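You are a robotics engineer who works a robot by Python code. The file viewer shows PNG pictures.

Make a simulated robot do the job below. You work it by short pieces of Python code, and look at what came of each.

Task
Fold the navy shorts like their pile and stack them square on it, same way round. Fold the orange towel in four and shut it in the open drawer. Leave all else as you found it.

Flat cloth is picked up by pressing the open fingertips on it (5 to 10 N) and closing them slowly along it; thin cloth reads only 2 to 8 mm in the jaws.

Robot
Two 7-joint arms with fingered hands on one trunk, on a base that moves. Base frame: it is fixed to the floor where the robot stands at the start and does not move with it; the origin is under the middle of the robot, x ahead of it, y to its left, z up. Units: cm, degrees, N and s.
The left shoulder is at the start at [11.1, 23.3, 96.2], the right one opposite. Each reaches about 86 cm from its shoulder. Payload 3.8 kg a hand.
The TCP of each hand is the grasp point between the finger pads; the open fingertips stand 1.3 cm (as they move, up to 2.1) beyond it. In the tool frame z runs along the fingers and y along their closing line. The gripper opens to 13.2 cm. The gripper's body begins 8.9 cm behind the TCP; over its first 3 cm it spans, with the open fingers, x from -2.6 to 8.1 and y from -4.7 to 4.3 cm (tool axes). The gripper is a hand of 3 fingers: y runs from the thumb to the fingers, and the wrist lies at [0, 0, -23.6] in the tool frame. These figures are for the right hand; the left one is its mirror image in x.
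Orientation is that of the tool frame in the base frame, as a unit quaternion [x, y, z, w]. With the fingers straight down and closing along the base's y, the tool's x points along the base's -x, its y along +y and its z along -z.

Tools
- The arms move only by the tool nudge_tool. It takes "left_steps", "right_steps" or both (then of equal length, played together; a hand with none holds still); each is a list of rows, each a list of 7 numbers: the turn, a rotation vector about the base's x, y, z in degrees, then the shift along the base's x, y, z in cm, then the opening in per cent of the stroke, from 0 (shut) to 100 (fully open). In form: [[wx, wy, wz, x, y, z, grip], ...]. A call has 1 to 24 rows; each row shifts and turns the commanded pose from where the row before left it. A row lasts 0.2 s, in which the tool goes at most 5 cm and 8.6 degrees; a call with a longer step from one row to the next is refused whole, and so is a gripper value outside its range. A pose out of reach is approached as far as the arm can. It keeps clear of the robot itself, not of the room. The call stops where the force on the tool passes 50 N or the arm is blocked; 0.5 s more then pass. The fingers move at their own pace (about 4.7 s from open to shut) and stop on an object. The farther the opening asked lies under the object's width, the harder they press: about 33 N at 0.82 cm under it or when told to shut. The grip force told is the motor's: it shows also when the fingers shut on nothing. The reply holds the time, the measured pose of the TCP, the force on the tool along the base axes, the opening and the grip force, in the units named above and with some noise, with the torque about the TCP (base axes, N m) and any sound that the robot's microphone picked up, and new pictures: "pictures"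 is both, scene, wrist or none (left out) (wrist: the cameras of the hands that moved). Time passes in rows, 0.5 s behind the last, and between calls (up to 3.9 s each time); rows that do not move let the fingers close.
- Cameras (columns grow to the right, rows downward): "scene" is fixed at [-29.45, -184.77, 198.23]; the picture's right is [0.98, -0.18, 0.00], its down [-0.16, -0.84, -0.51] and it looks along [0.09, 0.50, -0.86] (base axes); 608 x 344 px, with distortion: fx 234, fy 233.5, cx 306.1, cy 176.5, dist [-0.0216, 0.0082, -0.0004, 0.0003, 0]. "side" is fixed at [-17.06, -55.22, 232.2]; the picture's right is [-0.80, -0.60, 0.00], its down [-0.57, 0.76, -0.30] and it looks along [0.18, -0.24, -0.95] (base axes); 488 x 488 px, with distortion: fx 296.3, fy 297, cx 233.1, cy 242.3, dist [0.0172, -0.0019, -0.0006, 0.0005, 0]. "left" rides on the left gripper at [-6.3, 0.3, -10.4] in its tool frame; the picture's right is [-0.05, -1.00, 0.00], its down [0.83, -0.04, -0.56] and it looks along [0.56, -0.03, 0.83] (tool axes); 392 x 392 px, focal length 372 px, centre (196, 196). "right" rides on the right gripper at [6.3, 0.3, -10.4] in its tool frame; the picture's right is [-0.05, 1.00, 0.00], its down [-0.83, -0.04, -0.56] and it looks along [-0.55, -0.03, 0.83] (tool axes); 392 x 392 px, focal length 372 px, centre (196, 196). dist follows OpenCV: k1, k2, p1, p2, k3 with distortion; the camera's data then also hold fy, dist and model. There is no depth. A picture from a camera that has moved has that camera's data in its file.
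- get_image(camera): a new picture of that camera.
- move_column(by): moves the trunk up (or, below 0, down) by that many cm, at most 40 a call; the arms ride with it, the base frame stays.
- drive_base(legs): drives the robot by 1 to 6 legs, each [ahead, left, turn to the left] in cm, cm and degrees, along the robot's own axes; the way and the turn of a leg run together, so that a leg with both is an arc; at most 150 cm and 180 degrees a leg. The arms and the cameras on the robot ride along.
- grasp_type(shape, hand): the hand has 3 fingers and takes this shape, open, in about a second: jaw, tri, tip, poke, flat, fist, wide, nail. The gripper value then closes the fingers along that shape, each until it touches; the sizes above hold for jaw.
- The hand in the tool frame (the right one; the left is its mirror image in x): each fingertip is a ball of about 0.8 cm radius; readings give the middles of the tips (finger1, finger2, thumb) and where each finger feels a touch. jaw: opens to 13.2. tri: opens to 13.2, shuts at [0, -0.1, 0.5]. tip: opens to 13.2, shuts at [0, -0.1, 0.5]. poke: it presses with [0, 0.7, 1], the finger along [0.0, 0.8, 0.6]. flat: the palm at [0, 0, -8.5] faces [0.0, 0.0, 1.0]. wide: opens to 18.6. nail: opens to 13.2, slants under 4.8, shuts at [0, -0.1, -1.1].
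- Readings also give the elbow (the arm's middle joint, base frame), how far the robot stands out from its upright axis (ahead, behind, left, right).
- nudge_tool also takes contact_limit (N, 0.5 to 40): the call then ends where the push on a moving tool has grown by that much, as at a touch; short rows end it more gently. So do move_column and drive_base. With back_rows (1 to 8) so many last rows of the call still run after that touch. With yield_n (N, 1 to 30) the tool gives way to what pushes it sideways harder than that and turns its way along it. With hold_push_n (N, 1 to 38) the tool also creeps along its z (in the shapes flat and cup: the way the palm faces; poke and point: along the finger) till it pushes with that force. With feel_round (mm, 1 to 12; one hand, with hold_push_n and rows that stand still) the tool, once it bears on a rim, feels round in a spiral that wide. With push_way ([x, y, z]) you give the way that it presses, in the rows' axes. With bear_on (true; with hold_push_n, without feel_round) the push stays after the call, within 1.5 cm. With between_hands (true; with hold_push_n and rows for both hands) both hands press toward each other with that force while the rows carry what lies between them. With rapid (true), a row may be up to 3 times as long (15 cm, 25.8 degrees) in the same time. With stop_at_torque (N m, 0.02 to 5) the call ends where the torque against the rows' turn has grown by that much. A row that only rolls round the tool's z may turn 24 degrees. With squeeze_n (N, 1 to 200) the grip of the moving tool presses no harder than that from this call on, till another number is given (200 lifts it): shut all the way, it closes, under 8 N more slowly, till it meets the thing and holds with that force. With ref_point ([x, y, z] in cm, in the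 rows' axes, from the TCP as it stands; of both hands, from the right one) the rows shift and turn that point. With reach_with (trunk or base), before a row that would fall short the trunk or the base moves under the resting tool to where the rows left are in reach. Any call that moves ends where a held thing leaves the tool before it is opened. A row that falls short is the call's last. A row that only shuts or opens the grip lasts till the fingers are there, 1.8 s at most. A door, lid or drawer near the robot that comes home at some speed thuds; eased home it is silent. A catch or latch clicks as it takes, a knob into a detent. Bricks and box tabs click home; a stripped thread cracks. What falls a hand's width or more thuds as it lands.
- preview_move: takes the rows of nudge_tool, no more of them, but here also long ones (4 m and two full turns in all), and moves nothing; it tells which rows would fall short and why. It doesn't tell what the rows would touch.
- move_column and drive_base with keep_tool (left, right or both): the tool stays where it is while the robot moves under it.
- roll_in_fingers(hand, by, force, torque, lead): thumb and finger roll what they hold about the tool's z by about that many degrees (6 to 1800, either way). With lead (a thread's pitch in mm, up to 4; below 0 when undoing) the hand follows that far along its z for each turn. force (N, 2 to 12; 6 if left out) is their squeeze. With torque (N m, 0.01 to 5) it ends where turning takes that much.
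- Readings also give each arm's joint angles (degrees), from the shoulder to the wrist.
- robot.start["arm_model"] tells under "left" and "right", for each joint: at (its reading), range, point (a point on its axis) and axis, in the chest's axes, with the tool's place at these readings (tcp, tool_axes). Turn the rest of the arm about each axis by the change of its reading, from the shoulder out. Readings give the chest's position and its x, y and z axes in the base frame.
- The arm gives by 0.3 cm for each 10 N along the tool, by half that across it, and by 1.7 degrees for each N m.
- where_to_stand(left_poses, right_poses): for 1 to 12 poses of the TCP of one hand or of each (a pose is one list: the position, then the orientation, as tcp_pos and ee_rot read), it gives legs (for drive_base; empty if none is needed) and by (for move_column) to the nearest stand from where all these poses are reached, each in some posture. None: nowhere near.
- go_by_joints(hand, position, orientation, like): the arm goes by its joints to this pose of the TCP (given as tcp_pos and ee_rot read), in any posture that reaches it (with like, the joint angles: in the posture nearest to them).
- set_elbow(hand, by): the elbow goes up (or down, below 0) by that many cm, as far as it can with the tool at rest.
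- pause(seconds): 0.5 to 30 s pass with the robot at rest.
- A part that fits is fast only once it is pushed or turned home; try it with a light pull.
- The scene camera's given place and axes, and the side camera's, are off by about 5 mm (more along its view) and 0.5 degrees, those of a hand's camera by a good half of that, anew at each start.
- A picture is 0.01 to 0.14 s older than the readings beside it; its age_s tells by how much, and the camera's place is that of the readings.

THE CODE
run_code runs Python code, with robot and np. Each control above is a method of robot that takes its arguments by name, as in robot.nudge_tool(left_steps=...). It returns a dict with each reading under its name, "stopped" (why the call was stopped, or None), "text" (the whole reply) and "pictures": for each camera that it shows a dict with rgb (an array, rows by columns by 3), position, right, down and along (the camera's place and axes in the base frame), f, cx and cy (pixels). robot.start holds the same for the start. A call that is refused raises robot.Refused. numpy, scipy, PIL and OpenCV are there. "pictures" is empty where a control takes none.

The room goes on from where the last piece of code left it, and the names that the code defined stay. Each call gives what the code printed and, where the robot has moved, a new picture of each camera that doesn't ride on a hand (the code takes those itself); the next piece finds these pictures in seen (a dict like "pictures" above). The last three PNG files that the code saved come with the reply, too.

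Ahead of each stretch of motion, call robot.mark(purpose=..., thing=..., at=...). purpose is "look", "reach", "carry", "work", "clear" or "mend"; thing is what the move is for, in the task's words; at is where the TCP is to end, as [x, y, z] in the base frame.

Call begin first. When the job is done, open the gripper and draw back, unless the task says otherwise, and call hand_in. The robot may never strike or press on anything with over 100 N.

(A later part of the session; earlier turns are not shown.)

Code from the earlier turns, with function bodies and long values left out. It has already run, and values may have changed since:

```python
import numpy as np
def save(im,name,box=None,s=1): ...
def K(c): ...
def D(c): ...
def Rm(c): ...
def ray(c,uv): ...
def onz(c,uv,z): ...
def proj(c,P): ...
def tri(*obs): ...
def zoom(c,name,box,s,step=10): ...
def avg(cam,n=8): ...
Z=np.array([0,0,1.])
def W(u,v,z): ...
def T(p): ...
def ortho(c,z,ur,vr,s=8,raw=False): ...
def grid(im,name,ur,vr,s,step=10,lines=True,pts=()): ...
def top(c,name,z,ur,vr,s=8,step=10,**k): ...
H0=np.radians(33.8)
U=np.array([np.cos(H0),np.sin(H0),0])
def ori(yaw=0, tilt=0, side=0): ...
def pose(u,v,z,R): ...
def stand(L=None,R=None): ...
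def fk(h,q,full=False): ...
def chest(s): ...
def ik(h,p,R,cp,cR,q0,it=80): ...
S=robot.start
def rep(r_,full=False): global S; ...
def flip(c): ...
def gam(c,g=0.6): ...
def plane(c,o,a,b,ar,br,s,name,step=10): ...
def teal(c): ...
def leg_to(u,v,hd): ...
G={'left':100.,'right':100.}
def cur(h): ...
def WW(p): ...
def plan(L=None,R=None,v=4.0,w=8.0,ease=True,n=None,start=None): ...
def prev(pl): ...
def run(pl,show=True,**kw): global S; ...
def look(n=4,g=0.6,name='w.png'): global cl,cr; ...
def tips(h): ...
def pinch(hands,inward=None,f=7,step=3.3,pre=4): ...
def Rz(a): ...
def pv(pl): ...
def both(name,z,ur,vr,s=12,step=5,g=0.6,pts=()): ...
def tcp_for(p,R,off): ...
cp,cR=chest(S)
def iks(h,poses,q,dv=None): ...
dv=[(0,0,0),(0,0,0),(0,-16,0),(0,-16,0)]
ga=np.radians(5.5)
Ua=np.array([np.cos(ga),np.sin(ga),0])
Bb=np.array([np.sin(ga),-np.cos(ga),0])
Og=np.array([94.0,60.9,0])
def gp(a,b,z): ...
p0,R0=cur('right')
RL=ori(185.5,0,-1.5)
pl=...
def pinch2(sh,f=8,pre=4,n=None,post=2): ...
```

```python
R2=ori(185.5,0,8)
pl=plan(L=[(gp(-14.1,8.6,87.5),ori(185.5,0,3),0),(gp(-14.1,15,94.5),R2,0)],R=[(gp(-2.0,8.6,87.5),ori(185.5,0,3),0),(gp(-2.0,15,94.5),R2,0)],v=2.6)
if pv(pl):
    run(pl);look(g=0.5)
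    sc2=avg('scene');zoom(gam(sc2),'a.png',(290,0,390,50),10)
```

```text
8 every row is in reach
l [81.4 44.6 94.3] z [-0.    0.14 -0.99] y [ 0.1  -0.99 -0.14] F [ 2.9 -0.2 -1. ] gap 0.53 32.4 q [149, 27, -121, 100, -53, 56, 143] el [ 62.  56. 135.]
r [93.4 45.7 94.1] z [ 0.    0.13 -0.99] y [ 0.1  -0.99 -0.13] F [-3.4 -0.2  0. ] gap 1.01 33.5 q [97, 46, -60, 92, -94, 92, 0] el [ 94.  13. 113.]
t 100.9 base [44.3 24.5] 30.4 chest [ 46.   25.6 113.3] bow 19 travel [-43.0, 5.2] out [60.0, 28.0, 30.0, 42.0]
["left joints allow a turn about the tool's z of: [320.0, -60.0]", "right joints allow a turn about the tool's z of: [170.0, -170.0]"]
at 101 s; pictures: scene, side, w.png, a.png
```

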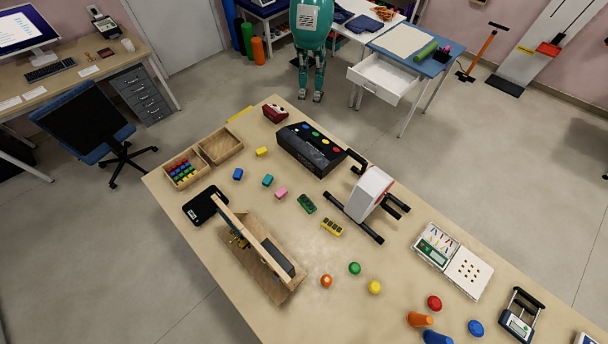

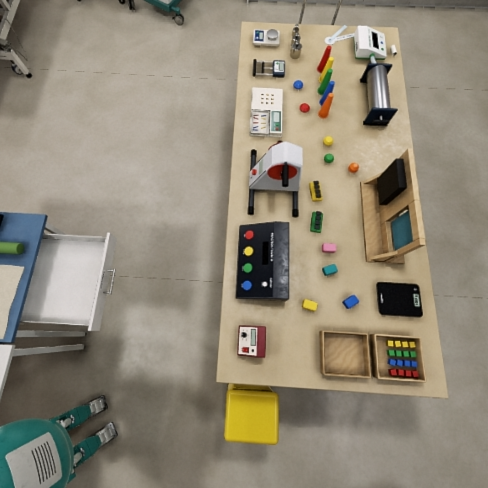

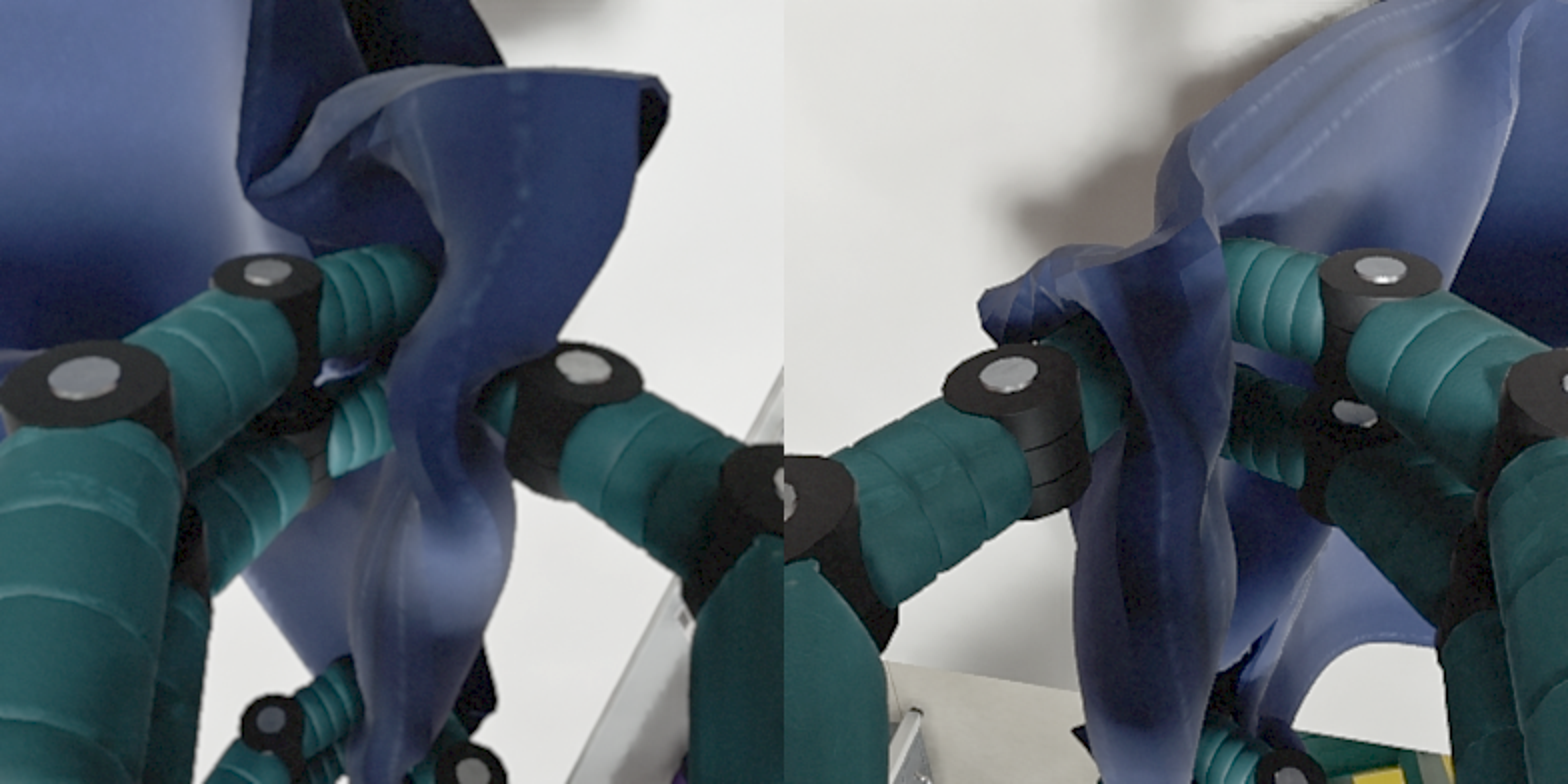

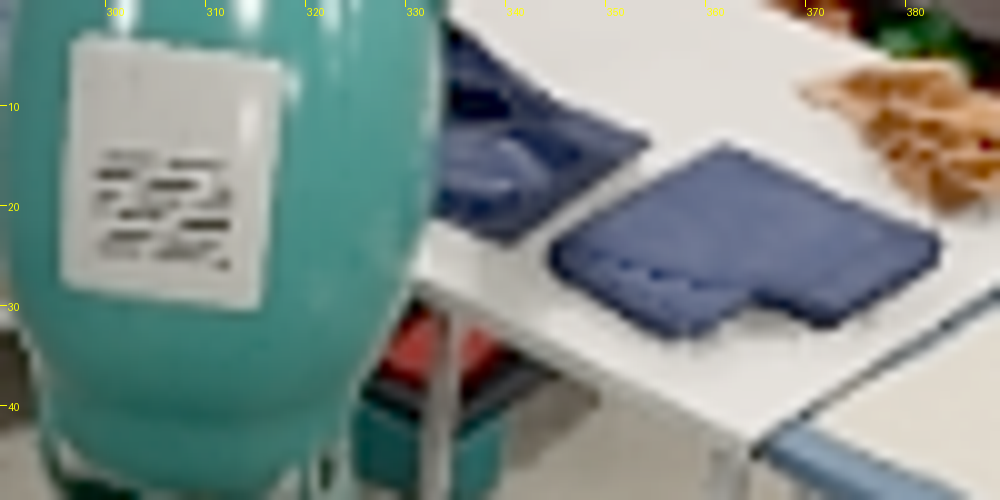

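```python
x,y,hd=S['robot x, y, heading'];b0=T([x,y,0]);b1=b0+Bb*20
rep(robot.drive_base(legs=[leg_to(b1[0],b1[1],hd-np.degrees(H0))]))
for h in ('left','right'):
    p=cur(h)[0]-Og;print(h,p@Ua,p@Bb,p[2])
R3=ori(185.5,0,18);R4=ori(185.5,0,26)
pl=plan(L=[(gp(-13.9,41.5,89.3),R3,0),(gp(-13.9,47.3,84.3),R4,0)],R=[(gp(-2.2,41.5,89.3),R3,0),(gp(-2.2,47.3,84.3),R4,0)],v=2.4)
if pv(pl):
    run(pl);look(g=0.5)
    sc2=avg('scene');zoom(gam(sc2),'a.png',(290,0,390,50),10)
```

```text
l [83.5 24.5 94.2] z [-0.    0.14 -0.99] y [ 0.1  -0.99 -0.14] F [ 3.   0.5 -0.8] gap 0.53 33.0 q [149, 27, -121, 100, -53, 56, 143] el [ 64.  36. 135.]
r [95.6 25.7 94. ] z [-0.    0.13 -0.99] y [ 0.1  -0.99 -0.13] F [-3.3 -0.3  0. ] gap 1.01 32.8 q [97, 46, -60, 92, -94, 92, 0] el [ 96.  -7. 113.]
t 103.3 base [46.5  4.6] 30.3 chest [ 48.1   5.6 113.4] bow 19 travel [-43.0, 5.2] out [60.0, 28.0, 30.0, 42.0]
left -13.899335334671193 35.1948225877844 94.22
right -1.8234949134828902 35.21886675536502 94.02
9 every row is in reach
l [84.7 12.4 84.3] z [-0.    0.44 -0.9 ] y [ 0.1  -0.89 -0.44] F [-0.2 -0.5  0.2] gap 0.51 33.0 q [146, -10, -121, 76, -52, 66, 157] el [ 70.  18. 125.]
r [96.3 13.5 84.3] z [-0.    0.43 -0.9 ] y [ 0.1  -0.9  -0.43] F [-1.4 -0.1 -0.2] gap 1.01 32.7 q [66, 73, -53, 118, -101, 61, -7] el [ 93. -26. 108.]
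t 105.7 base [46.5  4.6] 30.3 chest [ 48.1   5.5 113.4] bow 19 travel [-43.0, 5.2] out [53.0, 28.0, 32.0, 57.0]
["left joints allow a turn about the tool's z of: [330.0, -30.0]", "right joints allow a turn about the tool's z of: [180.0, -160.0]"]
at 106 s; pictures: scene, side, w.png, a.png
```

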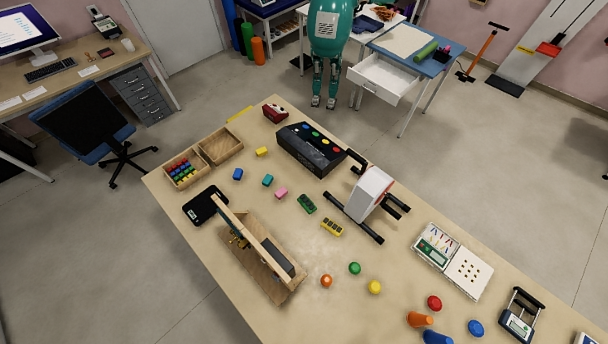

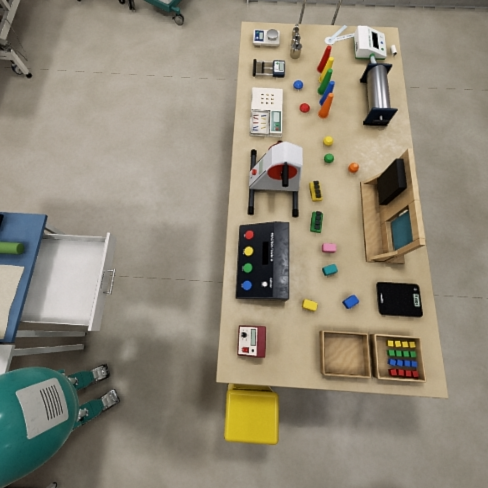

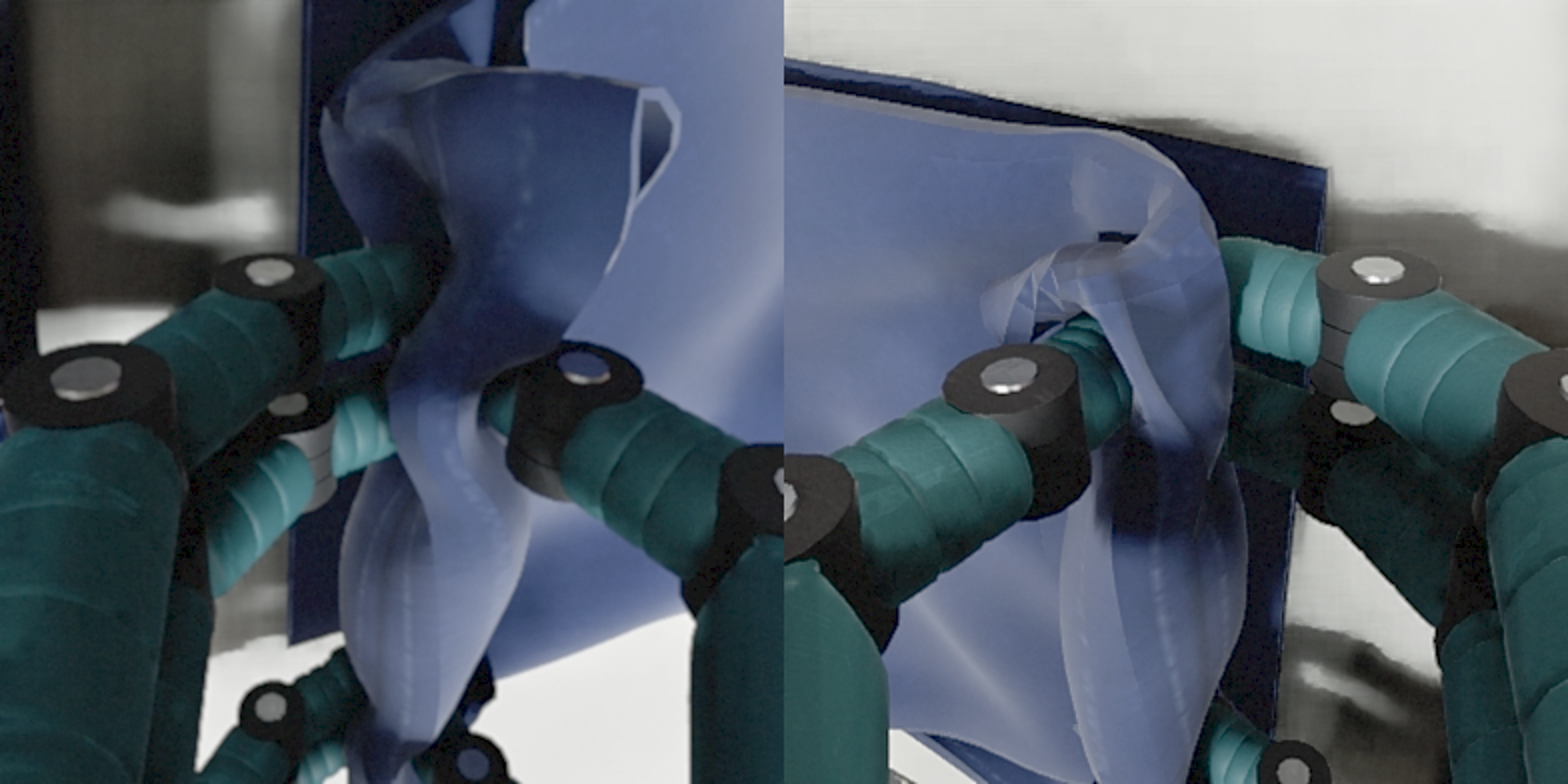

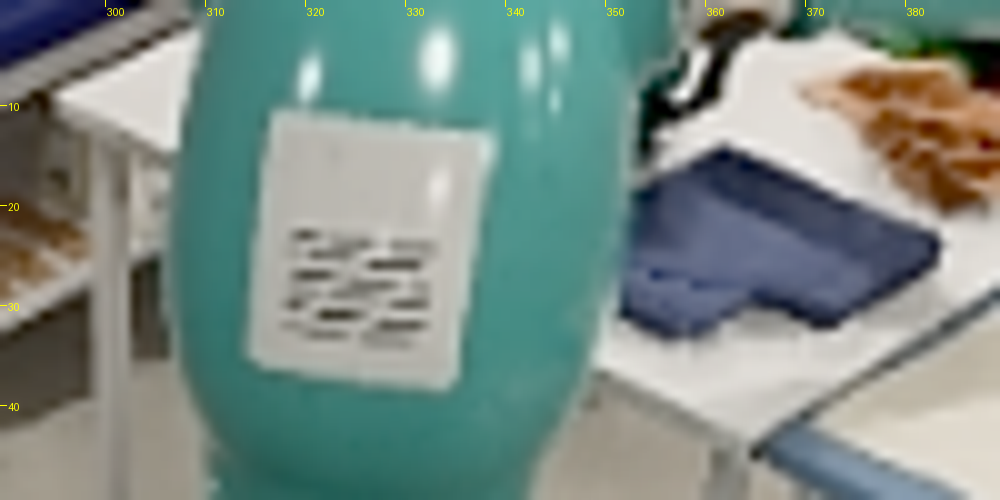

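```python
robot.mark(purpose='clear',thing='navy shorts',at=list(W(96,25,103)))
Rv=ori(185.5)
pl=plan(L=[(gp(-13.9,49,85),ori(185.5,0,13),24),(gp(-13.9,54.5,85.6),Rv,36),(gp(-14.5,53,92),Rv,50),((76,23,103),ori(180),72)],
        R=[(gp(-2.2,49,85),ori(185.5,0,13),24),(gp(-2.2,54.5,85.6),Rv,36),(gp(-1.8,53,92),Rv,50),((97,24,103),Rv,72)],v=3.2)
if pv(pl):
    run(pl);look(g=0.5)
    both('',81.3,(62,106),(-5,45),18,2,g=0.5)
```

```text
18 every row is in reach
l [ 76.   23.1 103.1] z [ 0. -0. -1.] y [-0. -1.  0.] F [ 0.1  0.1 -0.2] gap 9.48 0.1 q [154, 46, -110, 116, -49, 62, 140] el [ 57.  43. 139.]
r [ 97.  24. 103.] z [ 0.  0. -1.] y [ 0.09 -1.   -0.  ] F [ 0.4 -0.4  0. ] gap 9.36 0.1 q [112, 47, -66, 82, -82, 101, -3] el [ 95.  -5. 120.]
t 109.9 base [46.5  4.6] 30.3 chest [ 48.1   5.4 113.4] bow 19 travel [-43.0, 5.2] out [62.0, 28.0, 35.0, 40.0]
["left joints allow a turn about the tool's z of: [330.0, -40.0]", "right joints allow a turn about the tool's z of: [180.0, -160.0]"]
at 110 s; pictures: scene, side, w.png, ol.png, or.png
```

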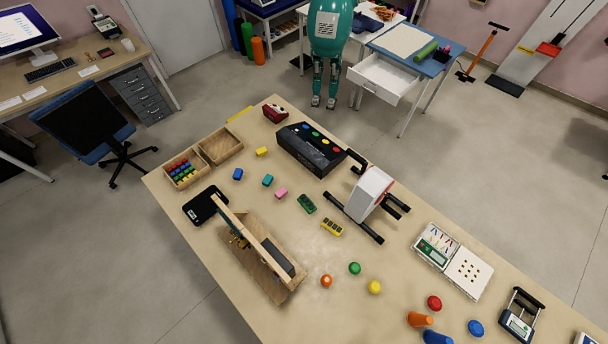

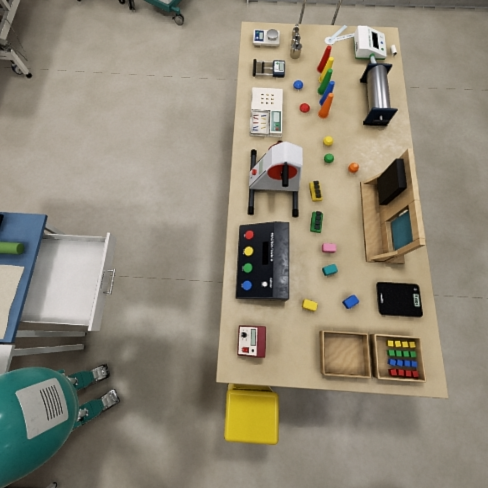

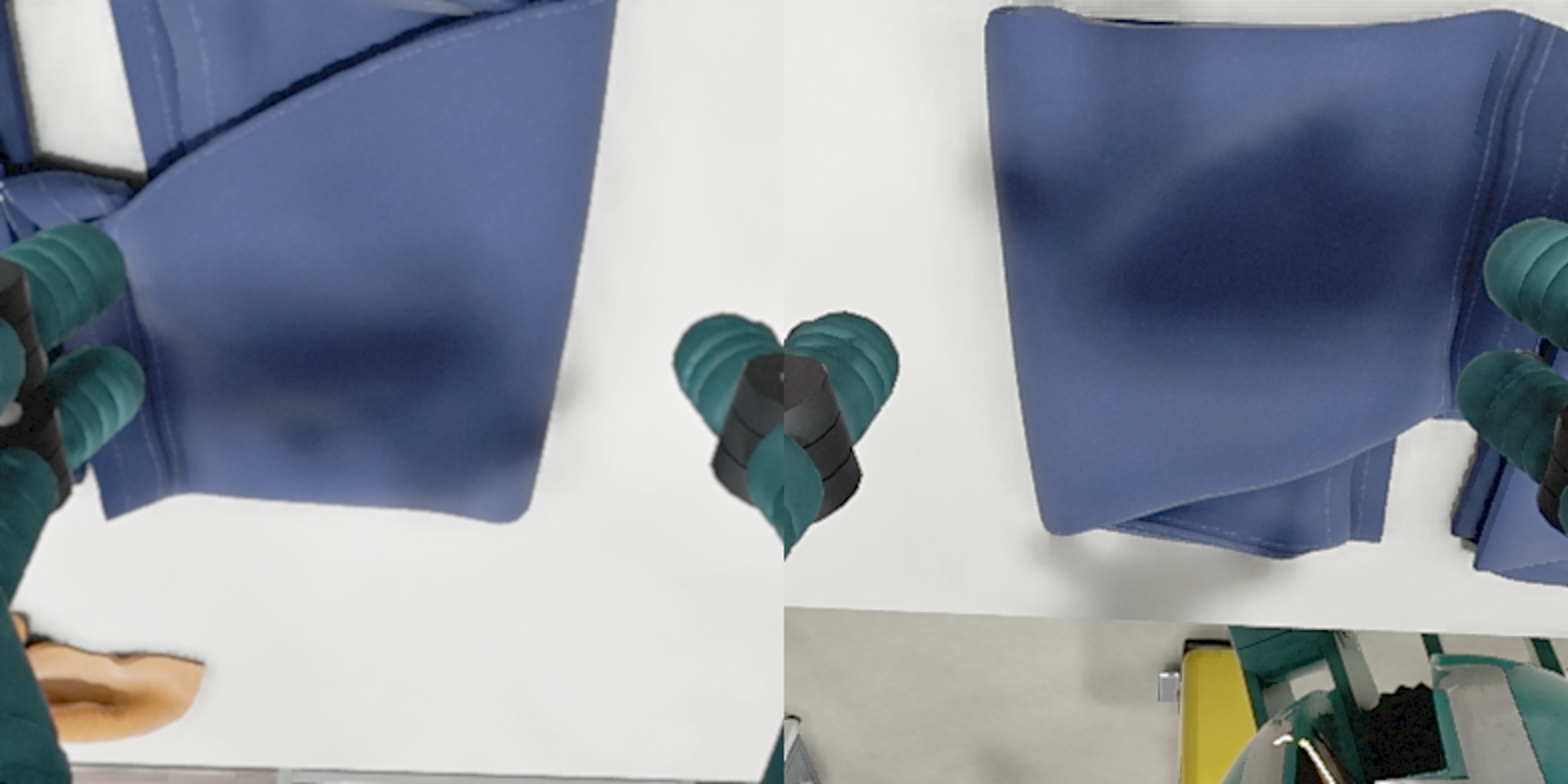

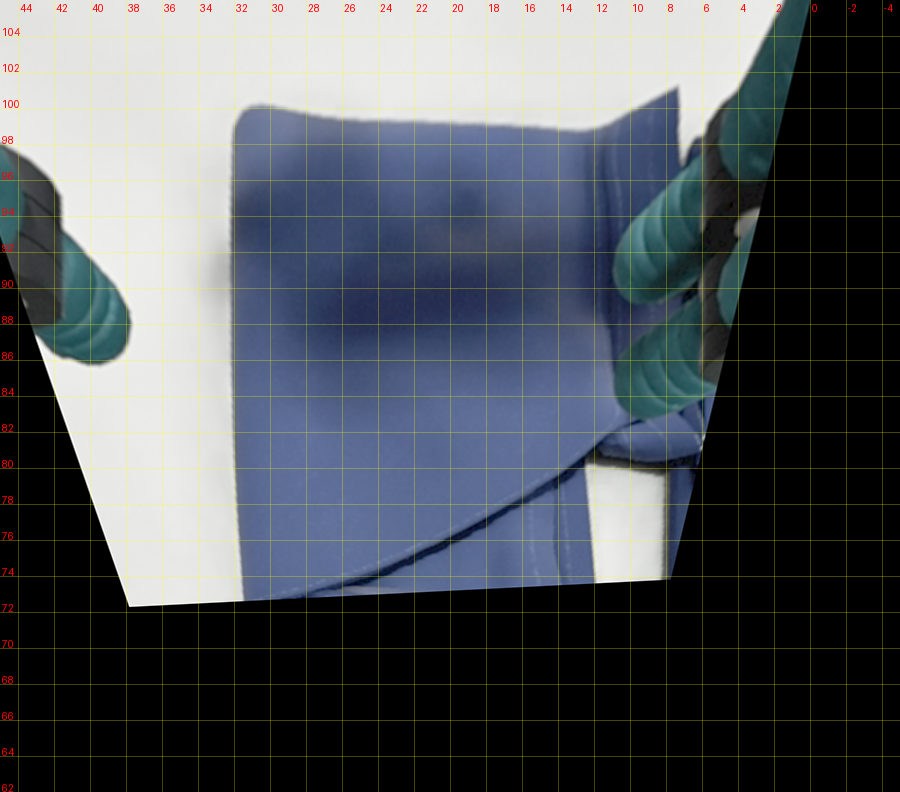

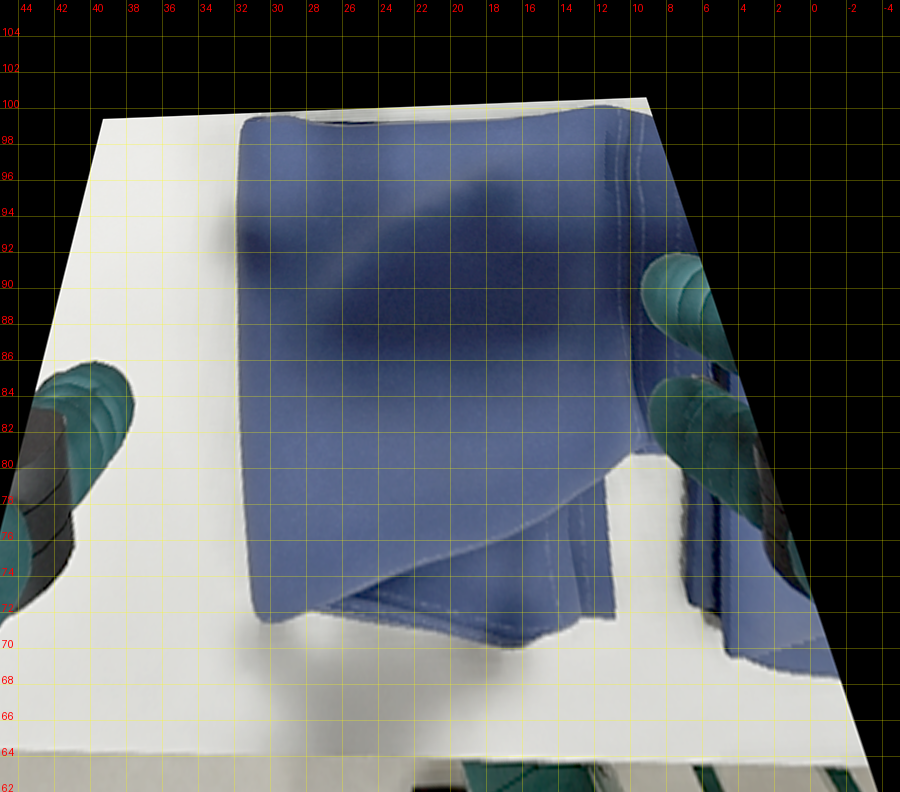

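```python
robot.mark(purpose='reach',thing='navy shorts',at=list(W(96.4,30,81.7)))
RL=ori(181.5,0,-4)
pl=plan(L=[((75.3,29.5,89),RL,42),((75.3,29.7,85),RL,38)],R=[((96.4,29.8,89),RL,42),((96.4,30,85),RL,38)],v=3.5)
if pv(pl):
    run(pl);look(g=0.5)
    top(gam(cr,.5),'b.png',81.2,(84,106),(18,42),28,2,pts=tips('right'))
    top(gam(cl,.5),'c.png',81.2,(66,88),(18,42),28,2,pts=tips('left'))
    print(tips('left'),tips('right'))
```

```text
9 every row is in reach
l [75.2 29.7 85. ] z [ 0.   -0.06 -1.  ] y [ 0.03 -1.    0.06] F [-0.1  0.1  0.5] gap 4.85 0.1 q [136, 44, -126, 120, -74, 40, 146] el [ 62.  47. 130.]
r [96.4 29.9 85. ] z [-0.   -0.07 -1.  ] y [ 0.04 -1.    0.07] F [0.2 0.2 0.3] gap 4.95 0.1 q [101, 30, -76, 67, -93, 89, -4] el [ 93.   2. 111.]
t 112.1 base [46.5  4.6] 30.3 chest [ 48.1   5.4 113.4] bow 19 travel [-43.0, 5.2] out [64.0, 28.0, 36.0, 32.0]
["left joints allow a turn about the tool's z of: [320.0, -50.0]", "right joints allow a turn about the tool's z of: [170.0, -160.0]"]
[[74.2 26.4 84.7]
 [76.5 26.3 84.6]
 [75.1 33.1 84.4]] [[97.7 26.8 84.8]
 [95.3 26.6 84.7]
 [96.4 33.2 84.4]]
at 112 s; pictures: scene, side, w.png, b.png, c.png
```

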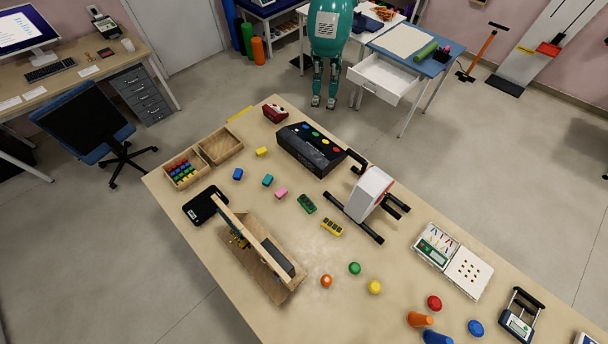

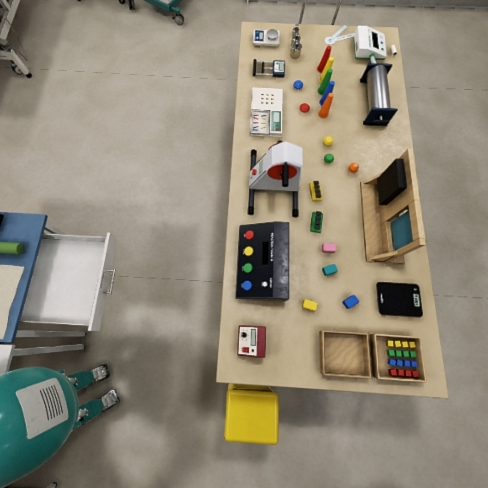

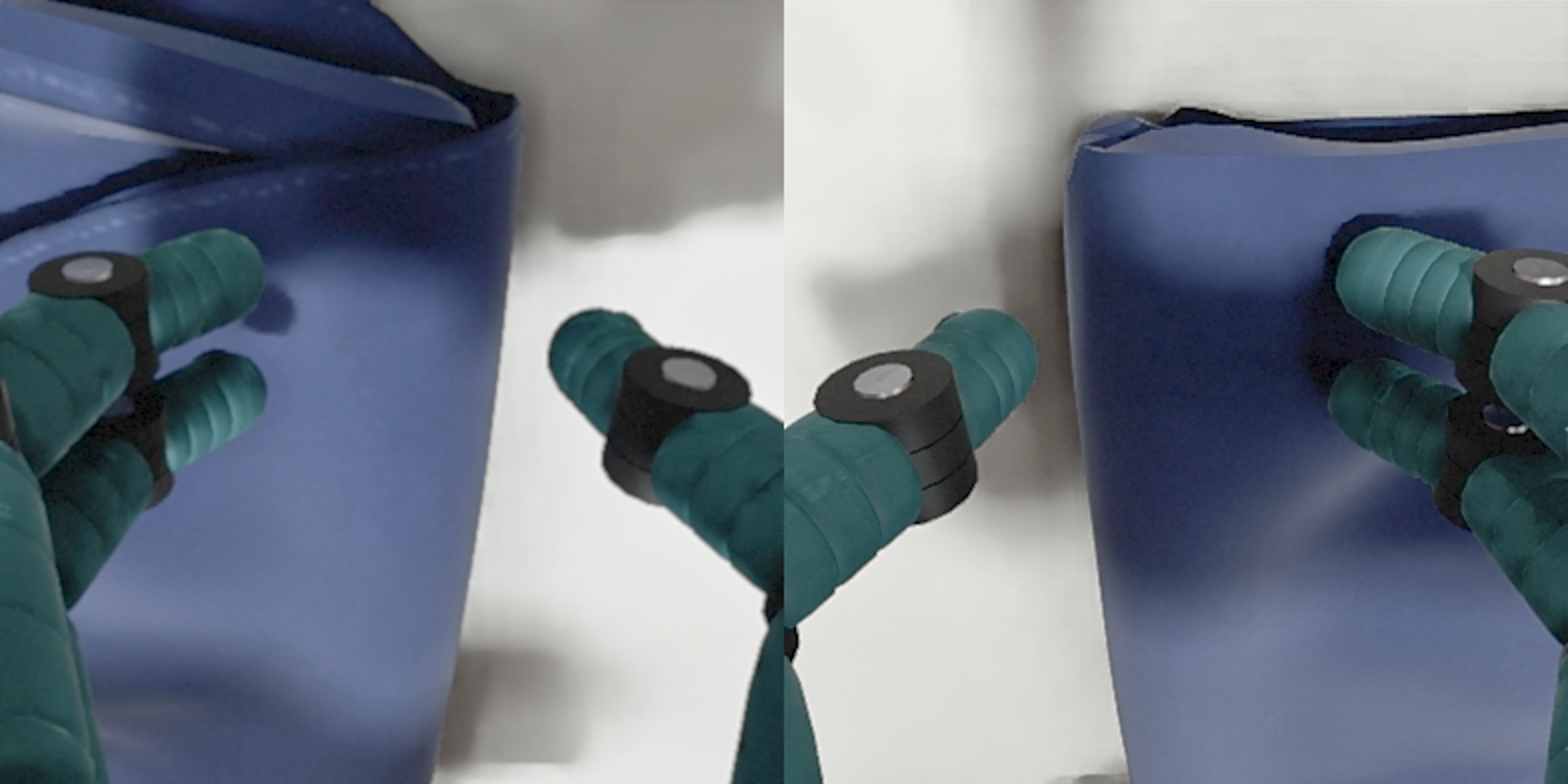

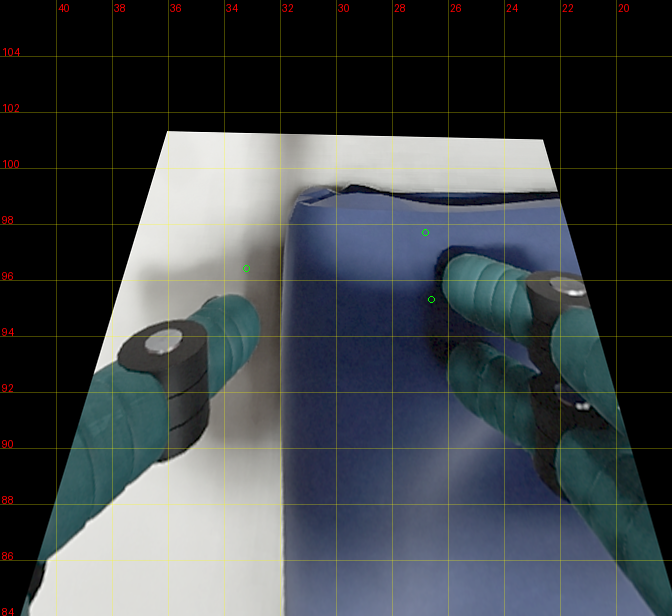

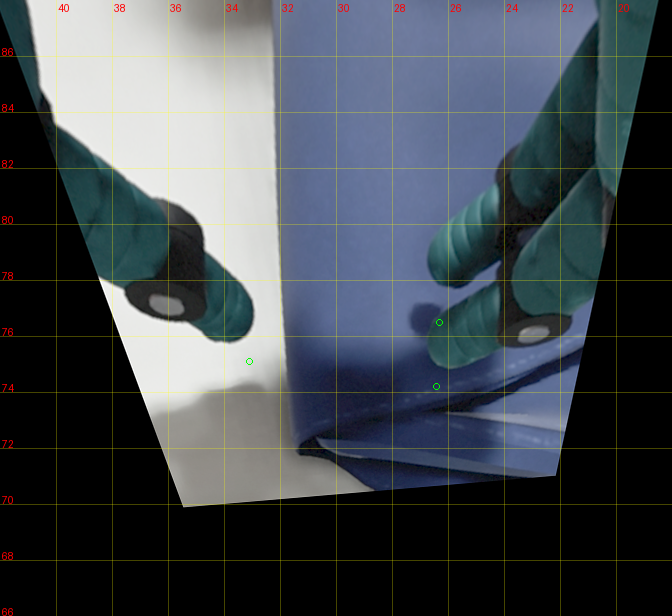

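```python
run(plan(L=[((75.9,29.7,82.1),RL,38)],R=[((95.6,29.8,82.1),RL,38)],v=1.5),show=False)
robot.mark(purpose='carry',thing='navy shorts',at=list(W(94.3,2.5,85)))
pinch2({'left':np.array([0,-1.7,0]),'right':np.array([0,-1.7,0])})
look(g=0.5,name='a.png')
pL,pR=cur('left')[0],cur('right')[0]
Rv=ori(181.5,0,-6)
pl=plan(L=[(pL+[0.1,-2.5,8],Rv,0)],R=[(pR+[-0.1,-2.5,8],Rv,0)],v=2)
if pv(pl):
    run(pl);look(g=0.5)
```

```text
l [76.1 27.9 82. ] z [ 0.   -0.07 -1.  ] y [ 0.02 -1.    0.07] F [1.1 1.2 5.9] gap 0.78 33.3 q [133, 38, -127, 118, -77, 36, 150] el [ 64.  45. 128.]
r [95.5 28.1 81.8] z [-0.   -0.07 -1.  ] y [ 0.02 -1.    0.07] F [-1.1 -0.6  5.5] gap 1.56 32.3 q [98, 32, -77, 72, -95, 86, 0] el [ 93.   0. 110.]
t 116.8 base [46.5  4.6] 30.3 chest [ 48.1   5.4 113.3] bow 19 travel [-43.0, 5.2] out [63.0, 28.0, 34.0, 34.0]
["left joints allow a turn about the tool's z of: [320.0, -50.0]", "right joints allow a turn about the tool's z of: [170.0, -170.0]"]
[[-1.23, 0.83, 0.55], [1.13, 1.08, 0.48], [-0.02, -1.7, 0.54]]
[[1.16, 0.98, 0.33], [-1.22, 1.25, 0.22], [-0.05, -0.97, 0.1]]
6 every row is in reach
l [76.  25.4 89.7] z [-0.01 -0.1  -0.99] y [ 0.03 -0.99  0.1 ] F [ 0.3  0.1 -0.1] gap 0.83 33.0 q [140, 43, -119, 120, -65, 45, 145] el [ 61.  46. 132.]
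r [95.5 25.6 89.7] z [ 0.   -0.1  -0.99] y [ 0.03 -0.99  0.1 ] F [-0.1  0.1 -0.7] gap 1.47 32.9 q [103, 38, -74, 80, -90, 94, 3] el [ 95.  -2. 114.]
t 119.2 base [46.5  4.6] 30.3 chest [ 48.2   5.5 113.4] bow 19 travel [-43.0, 5.2] out [62.0, 28.0, 35.0, 36.0]
["left joints allow a turn about the tool's z of: [320.0, -70.0]", "right joints allow a turn about the tool's z of: [170.0, -170.0]"]
at 119 s; pictures: scene, side, a.png, w.png
```

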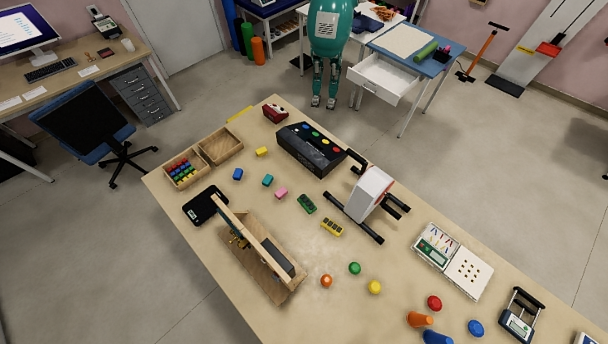

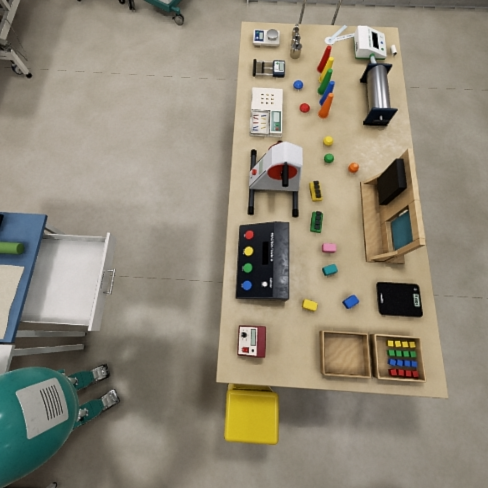

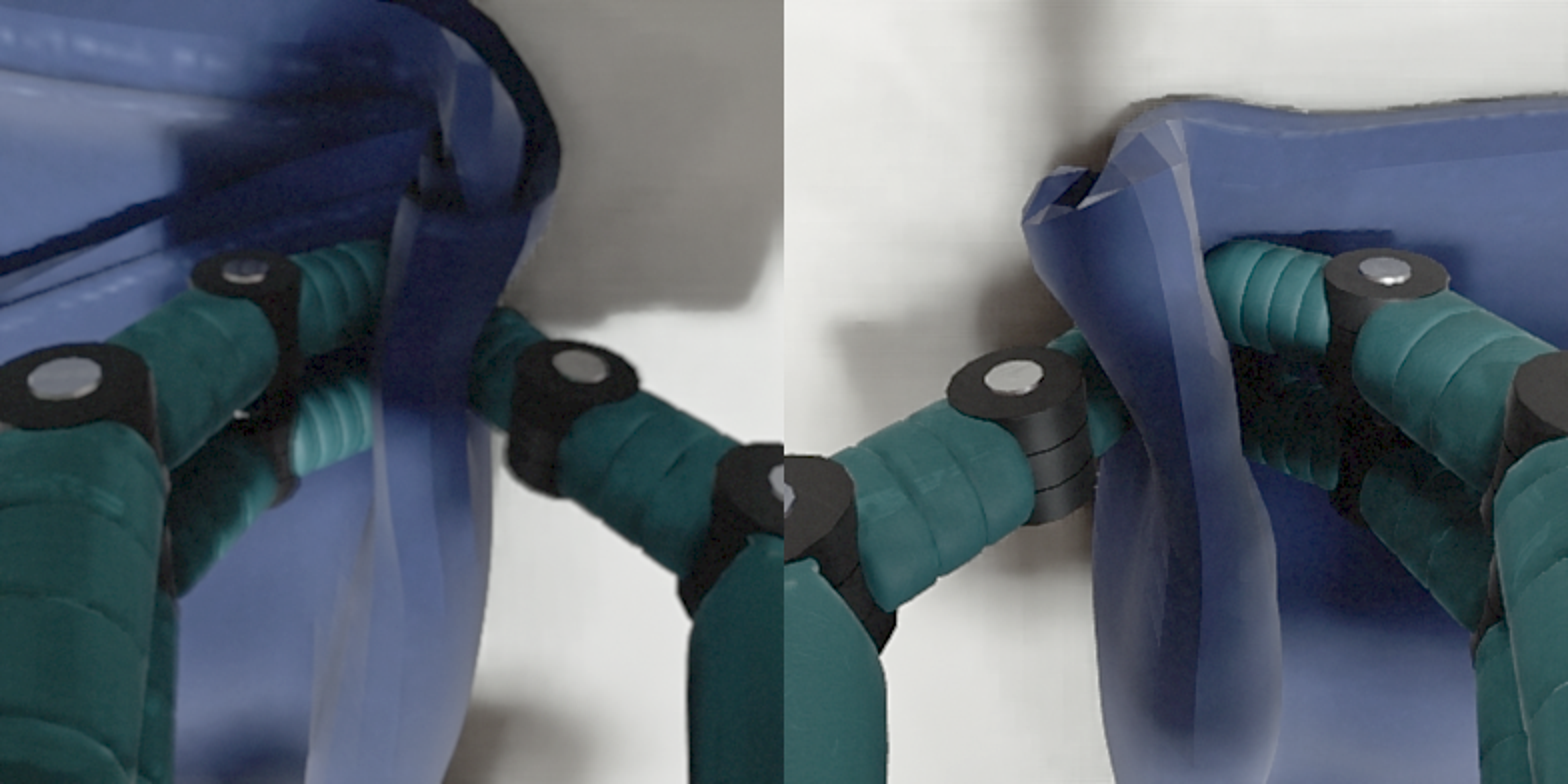

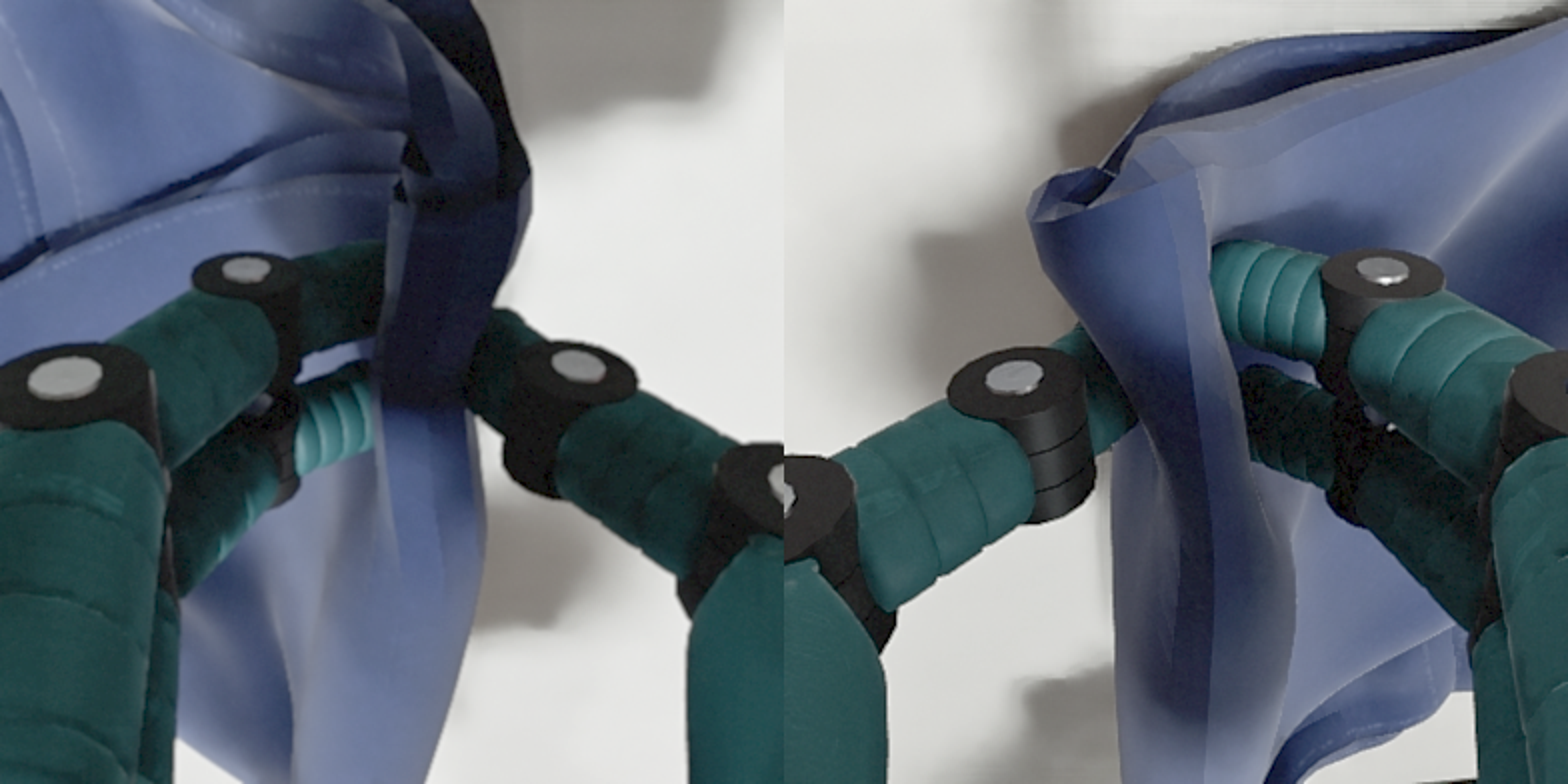

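```python
Rv=ori(180,0,-6)
pl=plan(L=[((77,19,101),Rv,0),((80,10,111.5),Rv,0)],R=[((96.6,19,101),Rv,0),((99.6,10,111.5),Rv,0)],v=3)
if pv(pl):
    r_=run(pl)
    if not r_['stopped']:
        rep(robot.drive_base(legs=[leg_to(34,-9,28)]))
    look(g=0.5)
    sc2=avg('scene');zoom(gam(sc2),'a.png',(310,0,410,50),10)
```

```text
11 every row is in reach
l [ 80.1   9.9 111.4] z [ 0.   -0.11 -0.99] y [ 0.   -0.99  0.11] F [ 1.6  0.  -0.6] gap 0.83 33.2 q [157, 31, -96, 93, -38, 72, 142] el [ 61.  35. 139.]
r [ 99.6  10.  111.4] z [ 0.   -0.11 -0.99] y [-0.   -0.99  0.11] F [-1.3  0.6 -1.3] gap 1.36 33.1 q [127, 68, -80, 90, -67, 107, -8] el [ 93. -16. 128.]
t 122.1 base [46.5  4.6] 30.3 chest [ 48.2   5.4 113.4] bow 19 travel [-43.0, 5.2] out [57.0, 28.0, 29.0, 48.0]
["left joints allow a turn about the tool's z of: [340.0, -40.0]", "right joints allow a turn about the tool's z of: [190.0, -160.0]"]
l [ 68.   -4.9 111.5] z [-0.   -0.11 -0.99] y [-0.04 -0.99  0.11] F [ 1.1 -0.2 -0.5] gap 0.83 32.8 q [156, 31, -96, 93, -38, 72, 142] el [ 50.  21. 139.]
r [ 87.5  -5.7 111.5] z [-0.   -0.11 -0.99] y [-0.04 -0.99  0.11] F [-1.4  0.3 -1.2] gap 1.36 32.9 q [127, 68, -80, 90, -68, 107, -8] el [ 80. -31. 128.]
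t 124.0 base [34.2 -9.3] 28.3 chest [ 35.9  -8.1 113.4] bow 19 travel [-43.0, 5.2] out [57.0, 28.0, 29.0, 48.0]
at 127 s; pictures: scene, side, w.png, a.png
```

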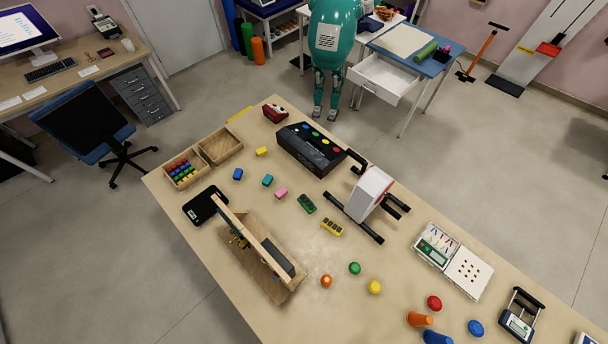

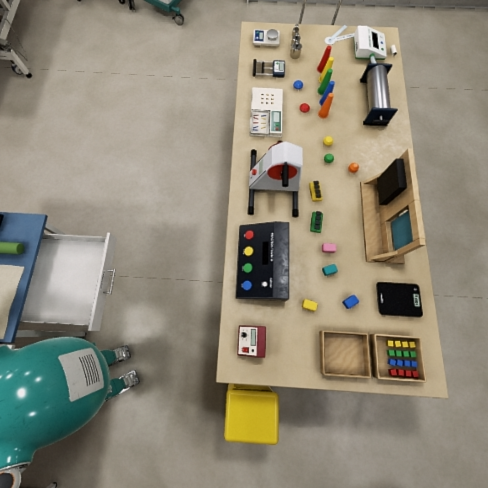

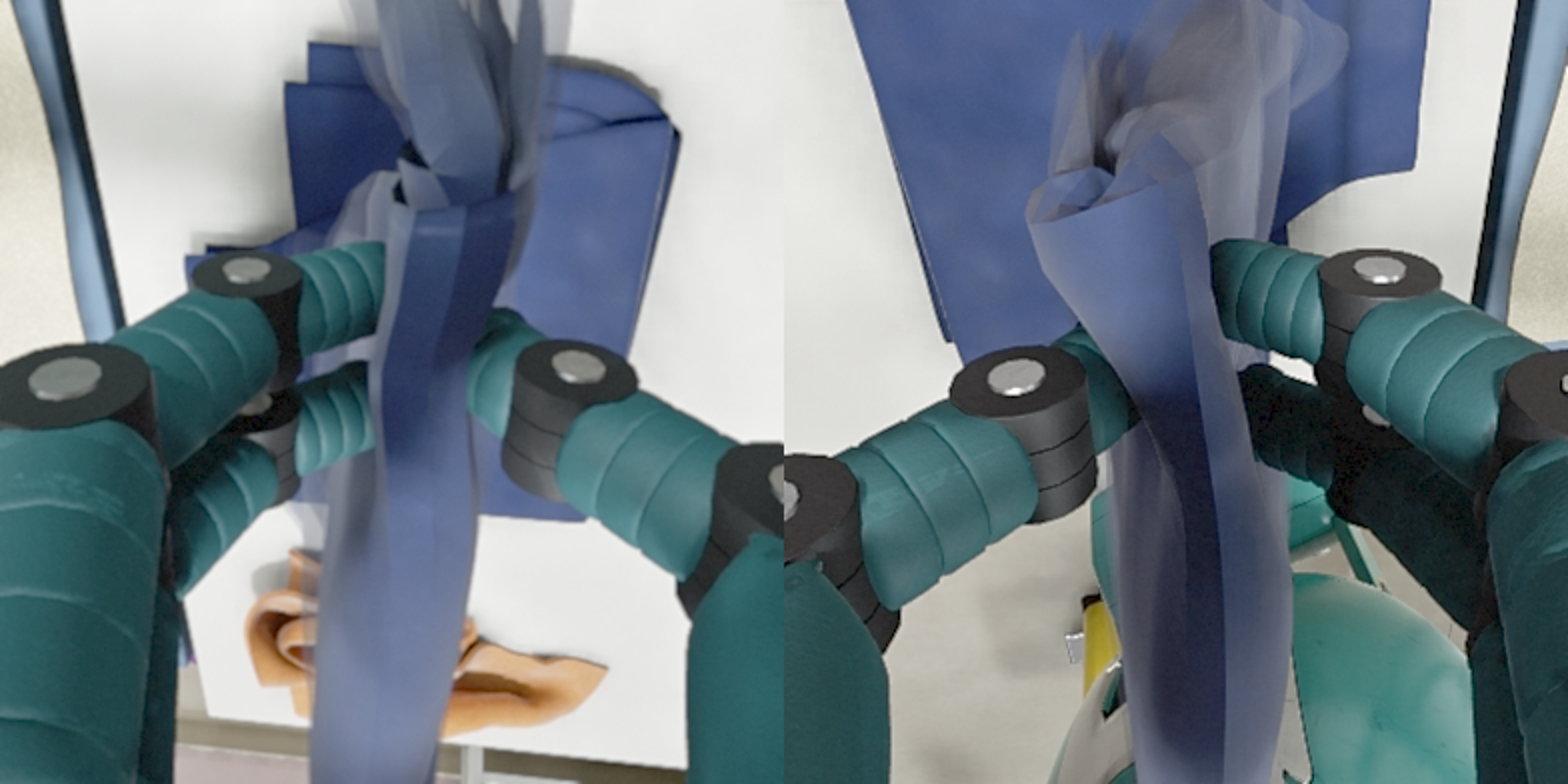

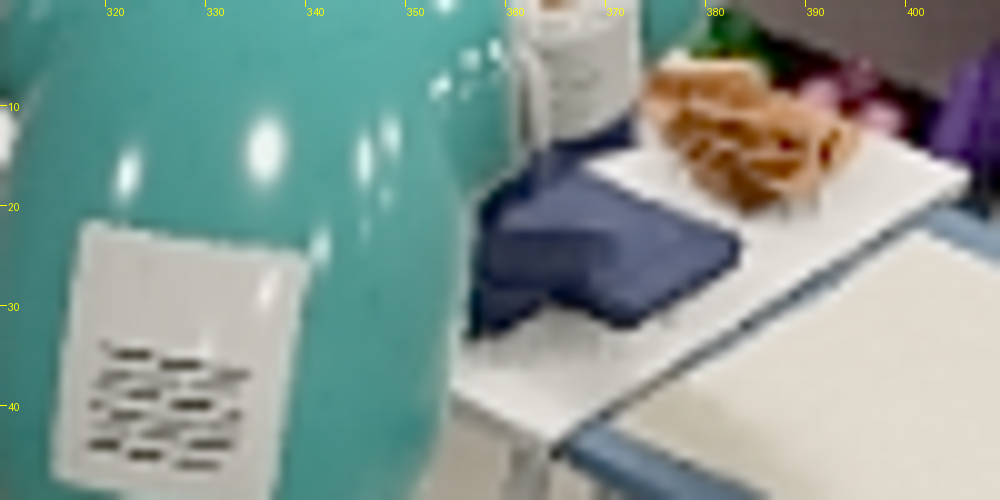

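```python
look(n=1,g=0.5)
sc2=avg('scene',4)
plane(gam(sc2),W(0,-5.7+3,0),U,Z,(50,110),(70,115),14,'a.png',5)
print(robot.get_image(camera='side')['text'])
```

```text
taken
at 128 s; pictures: w.png, a.png
```

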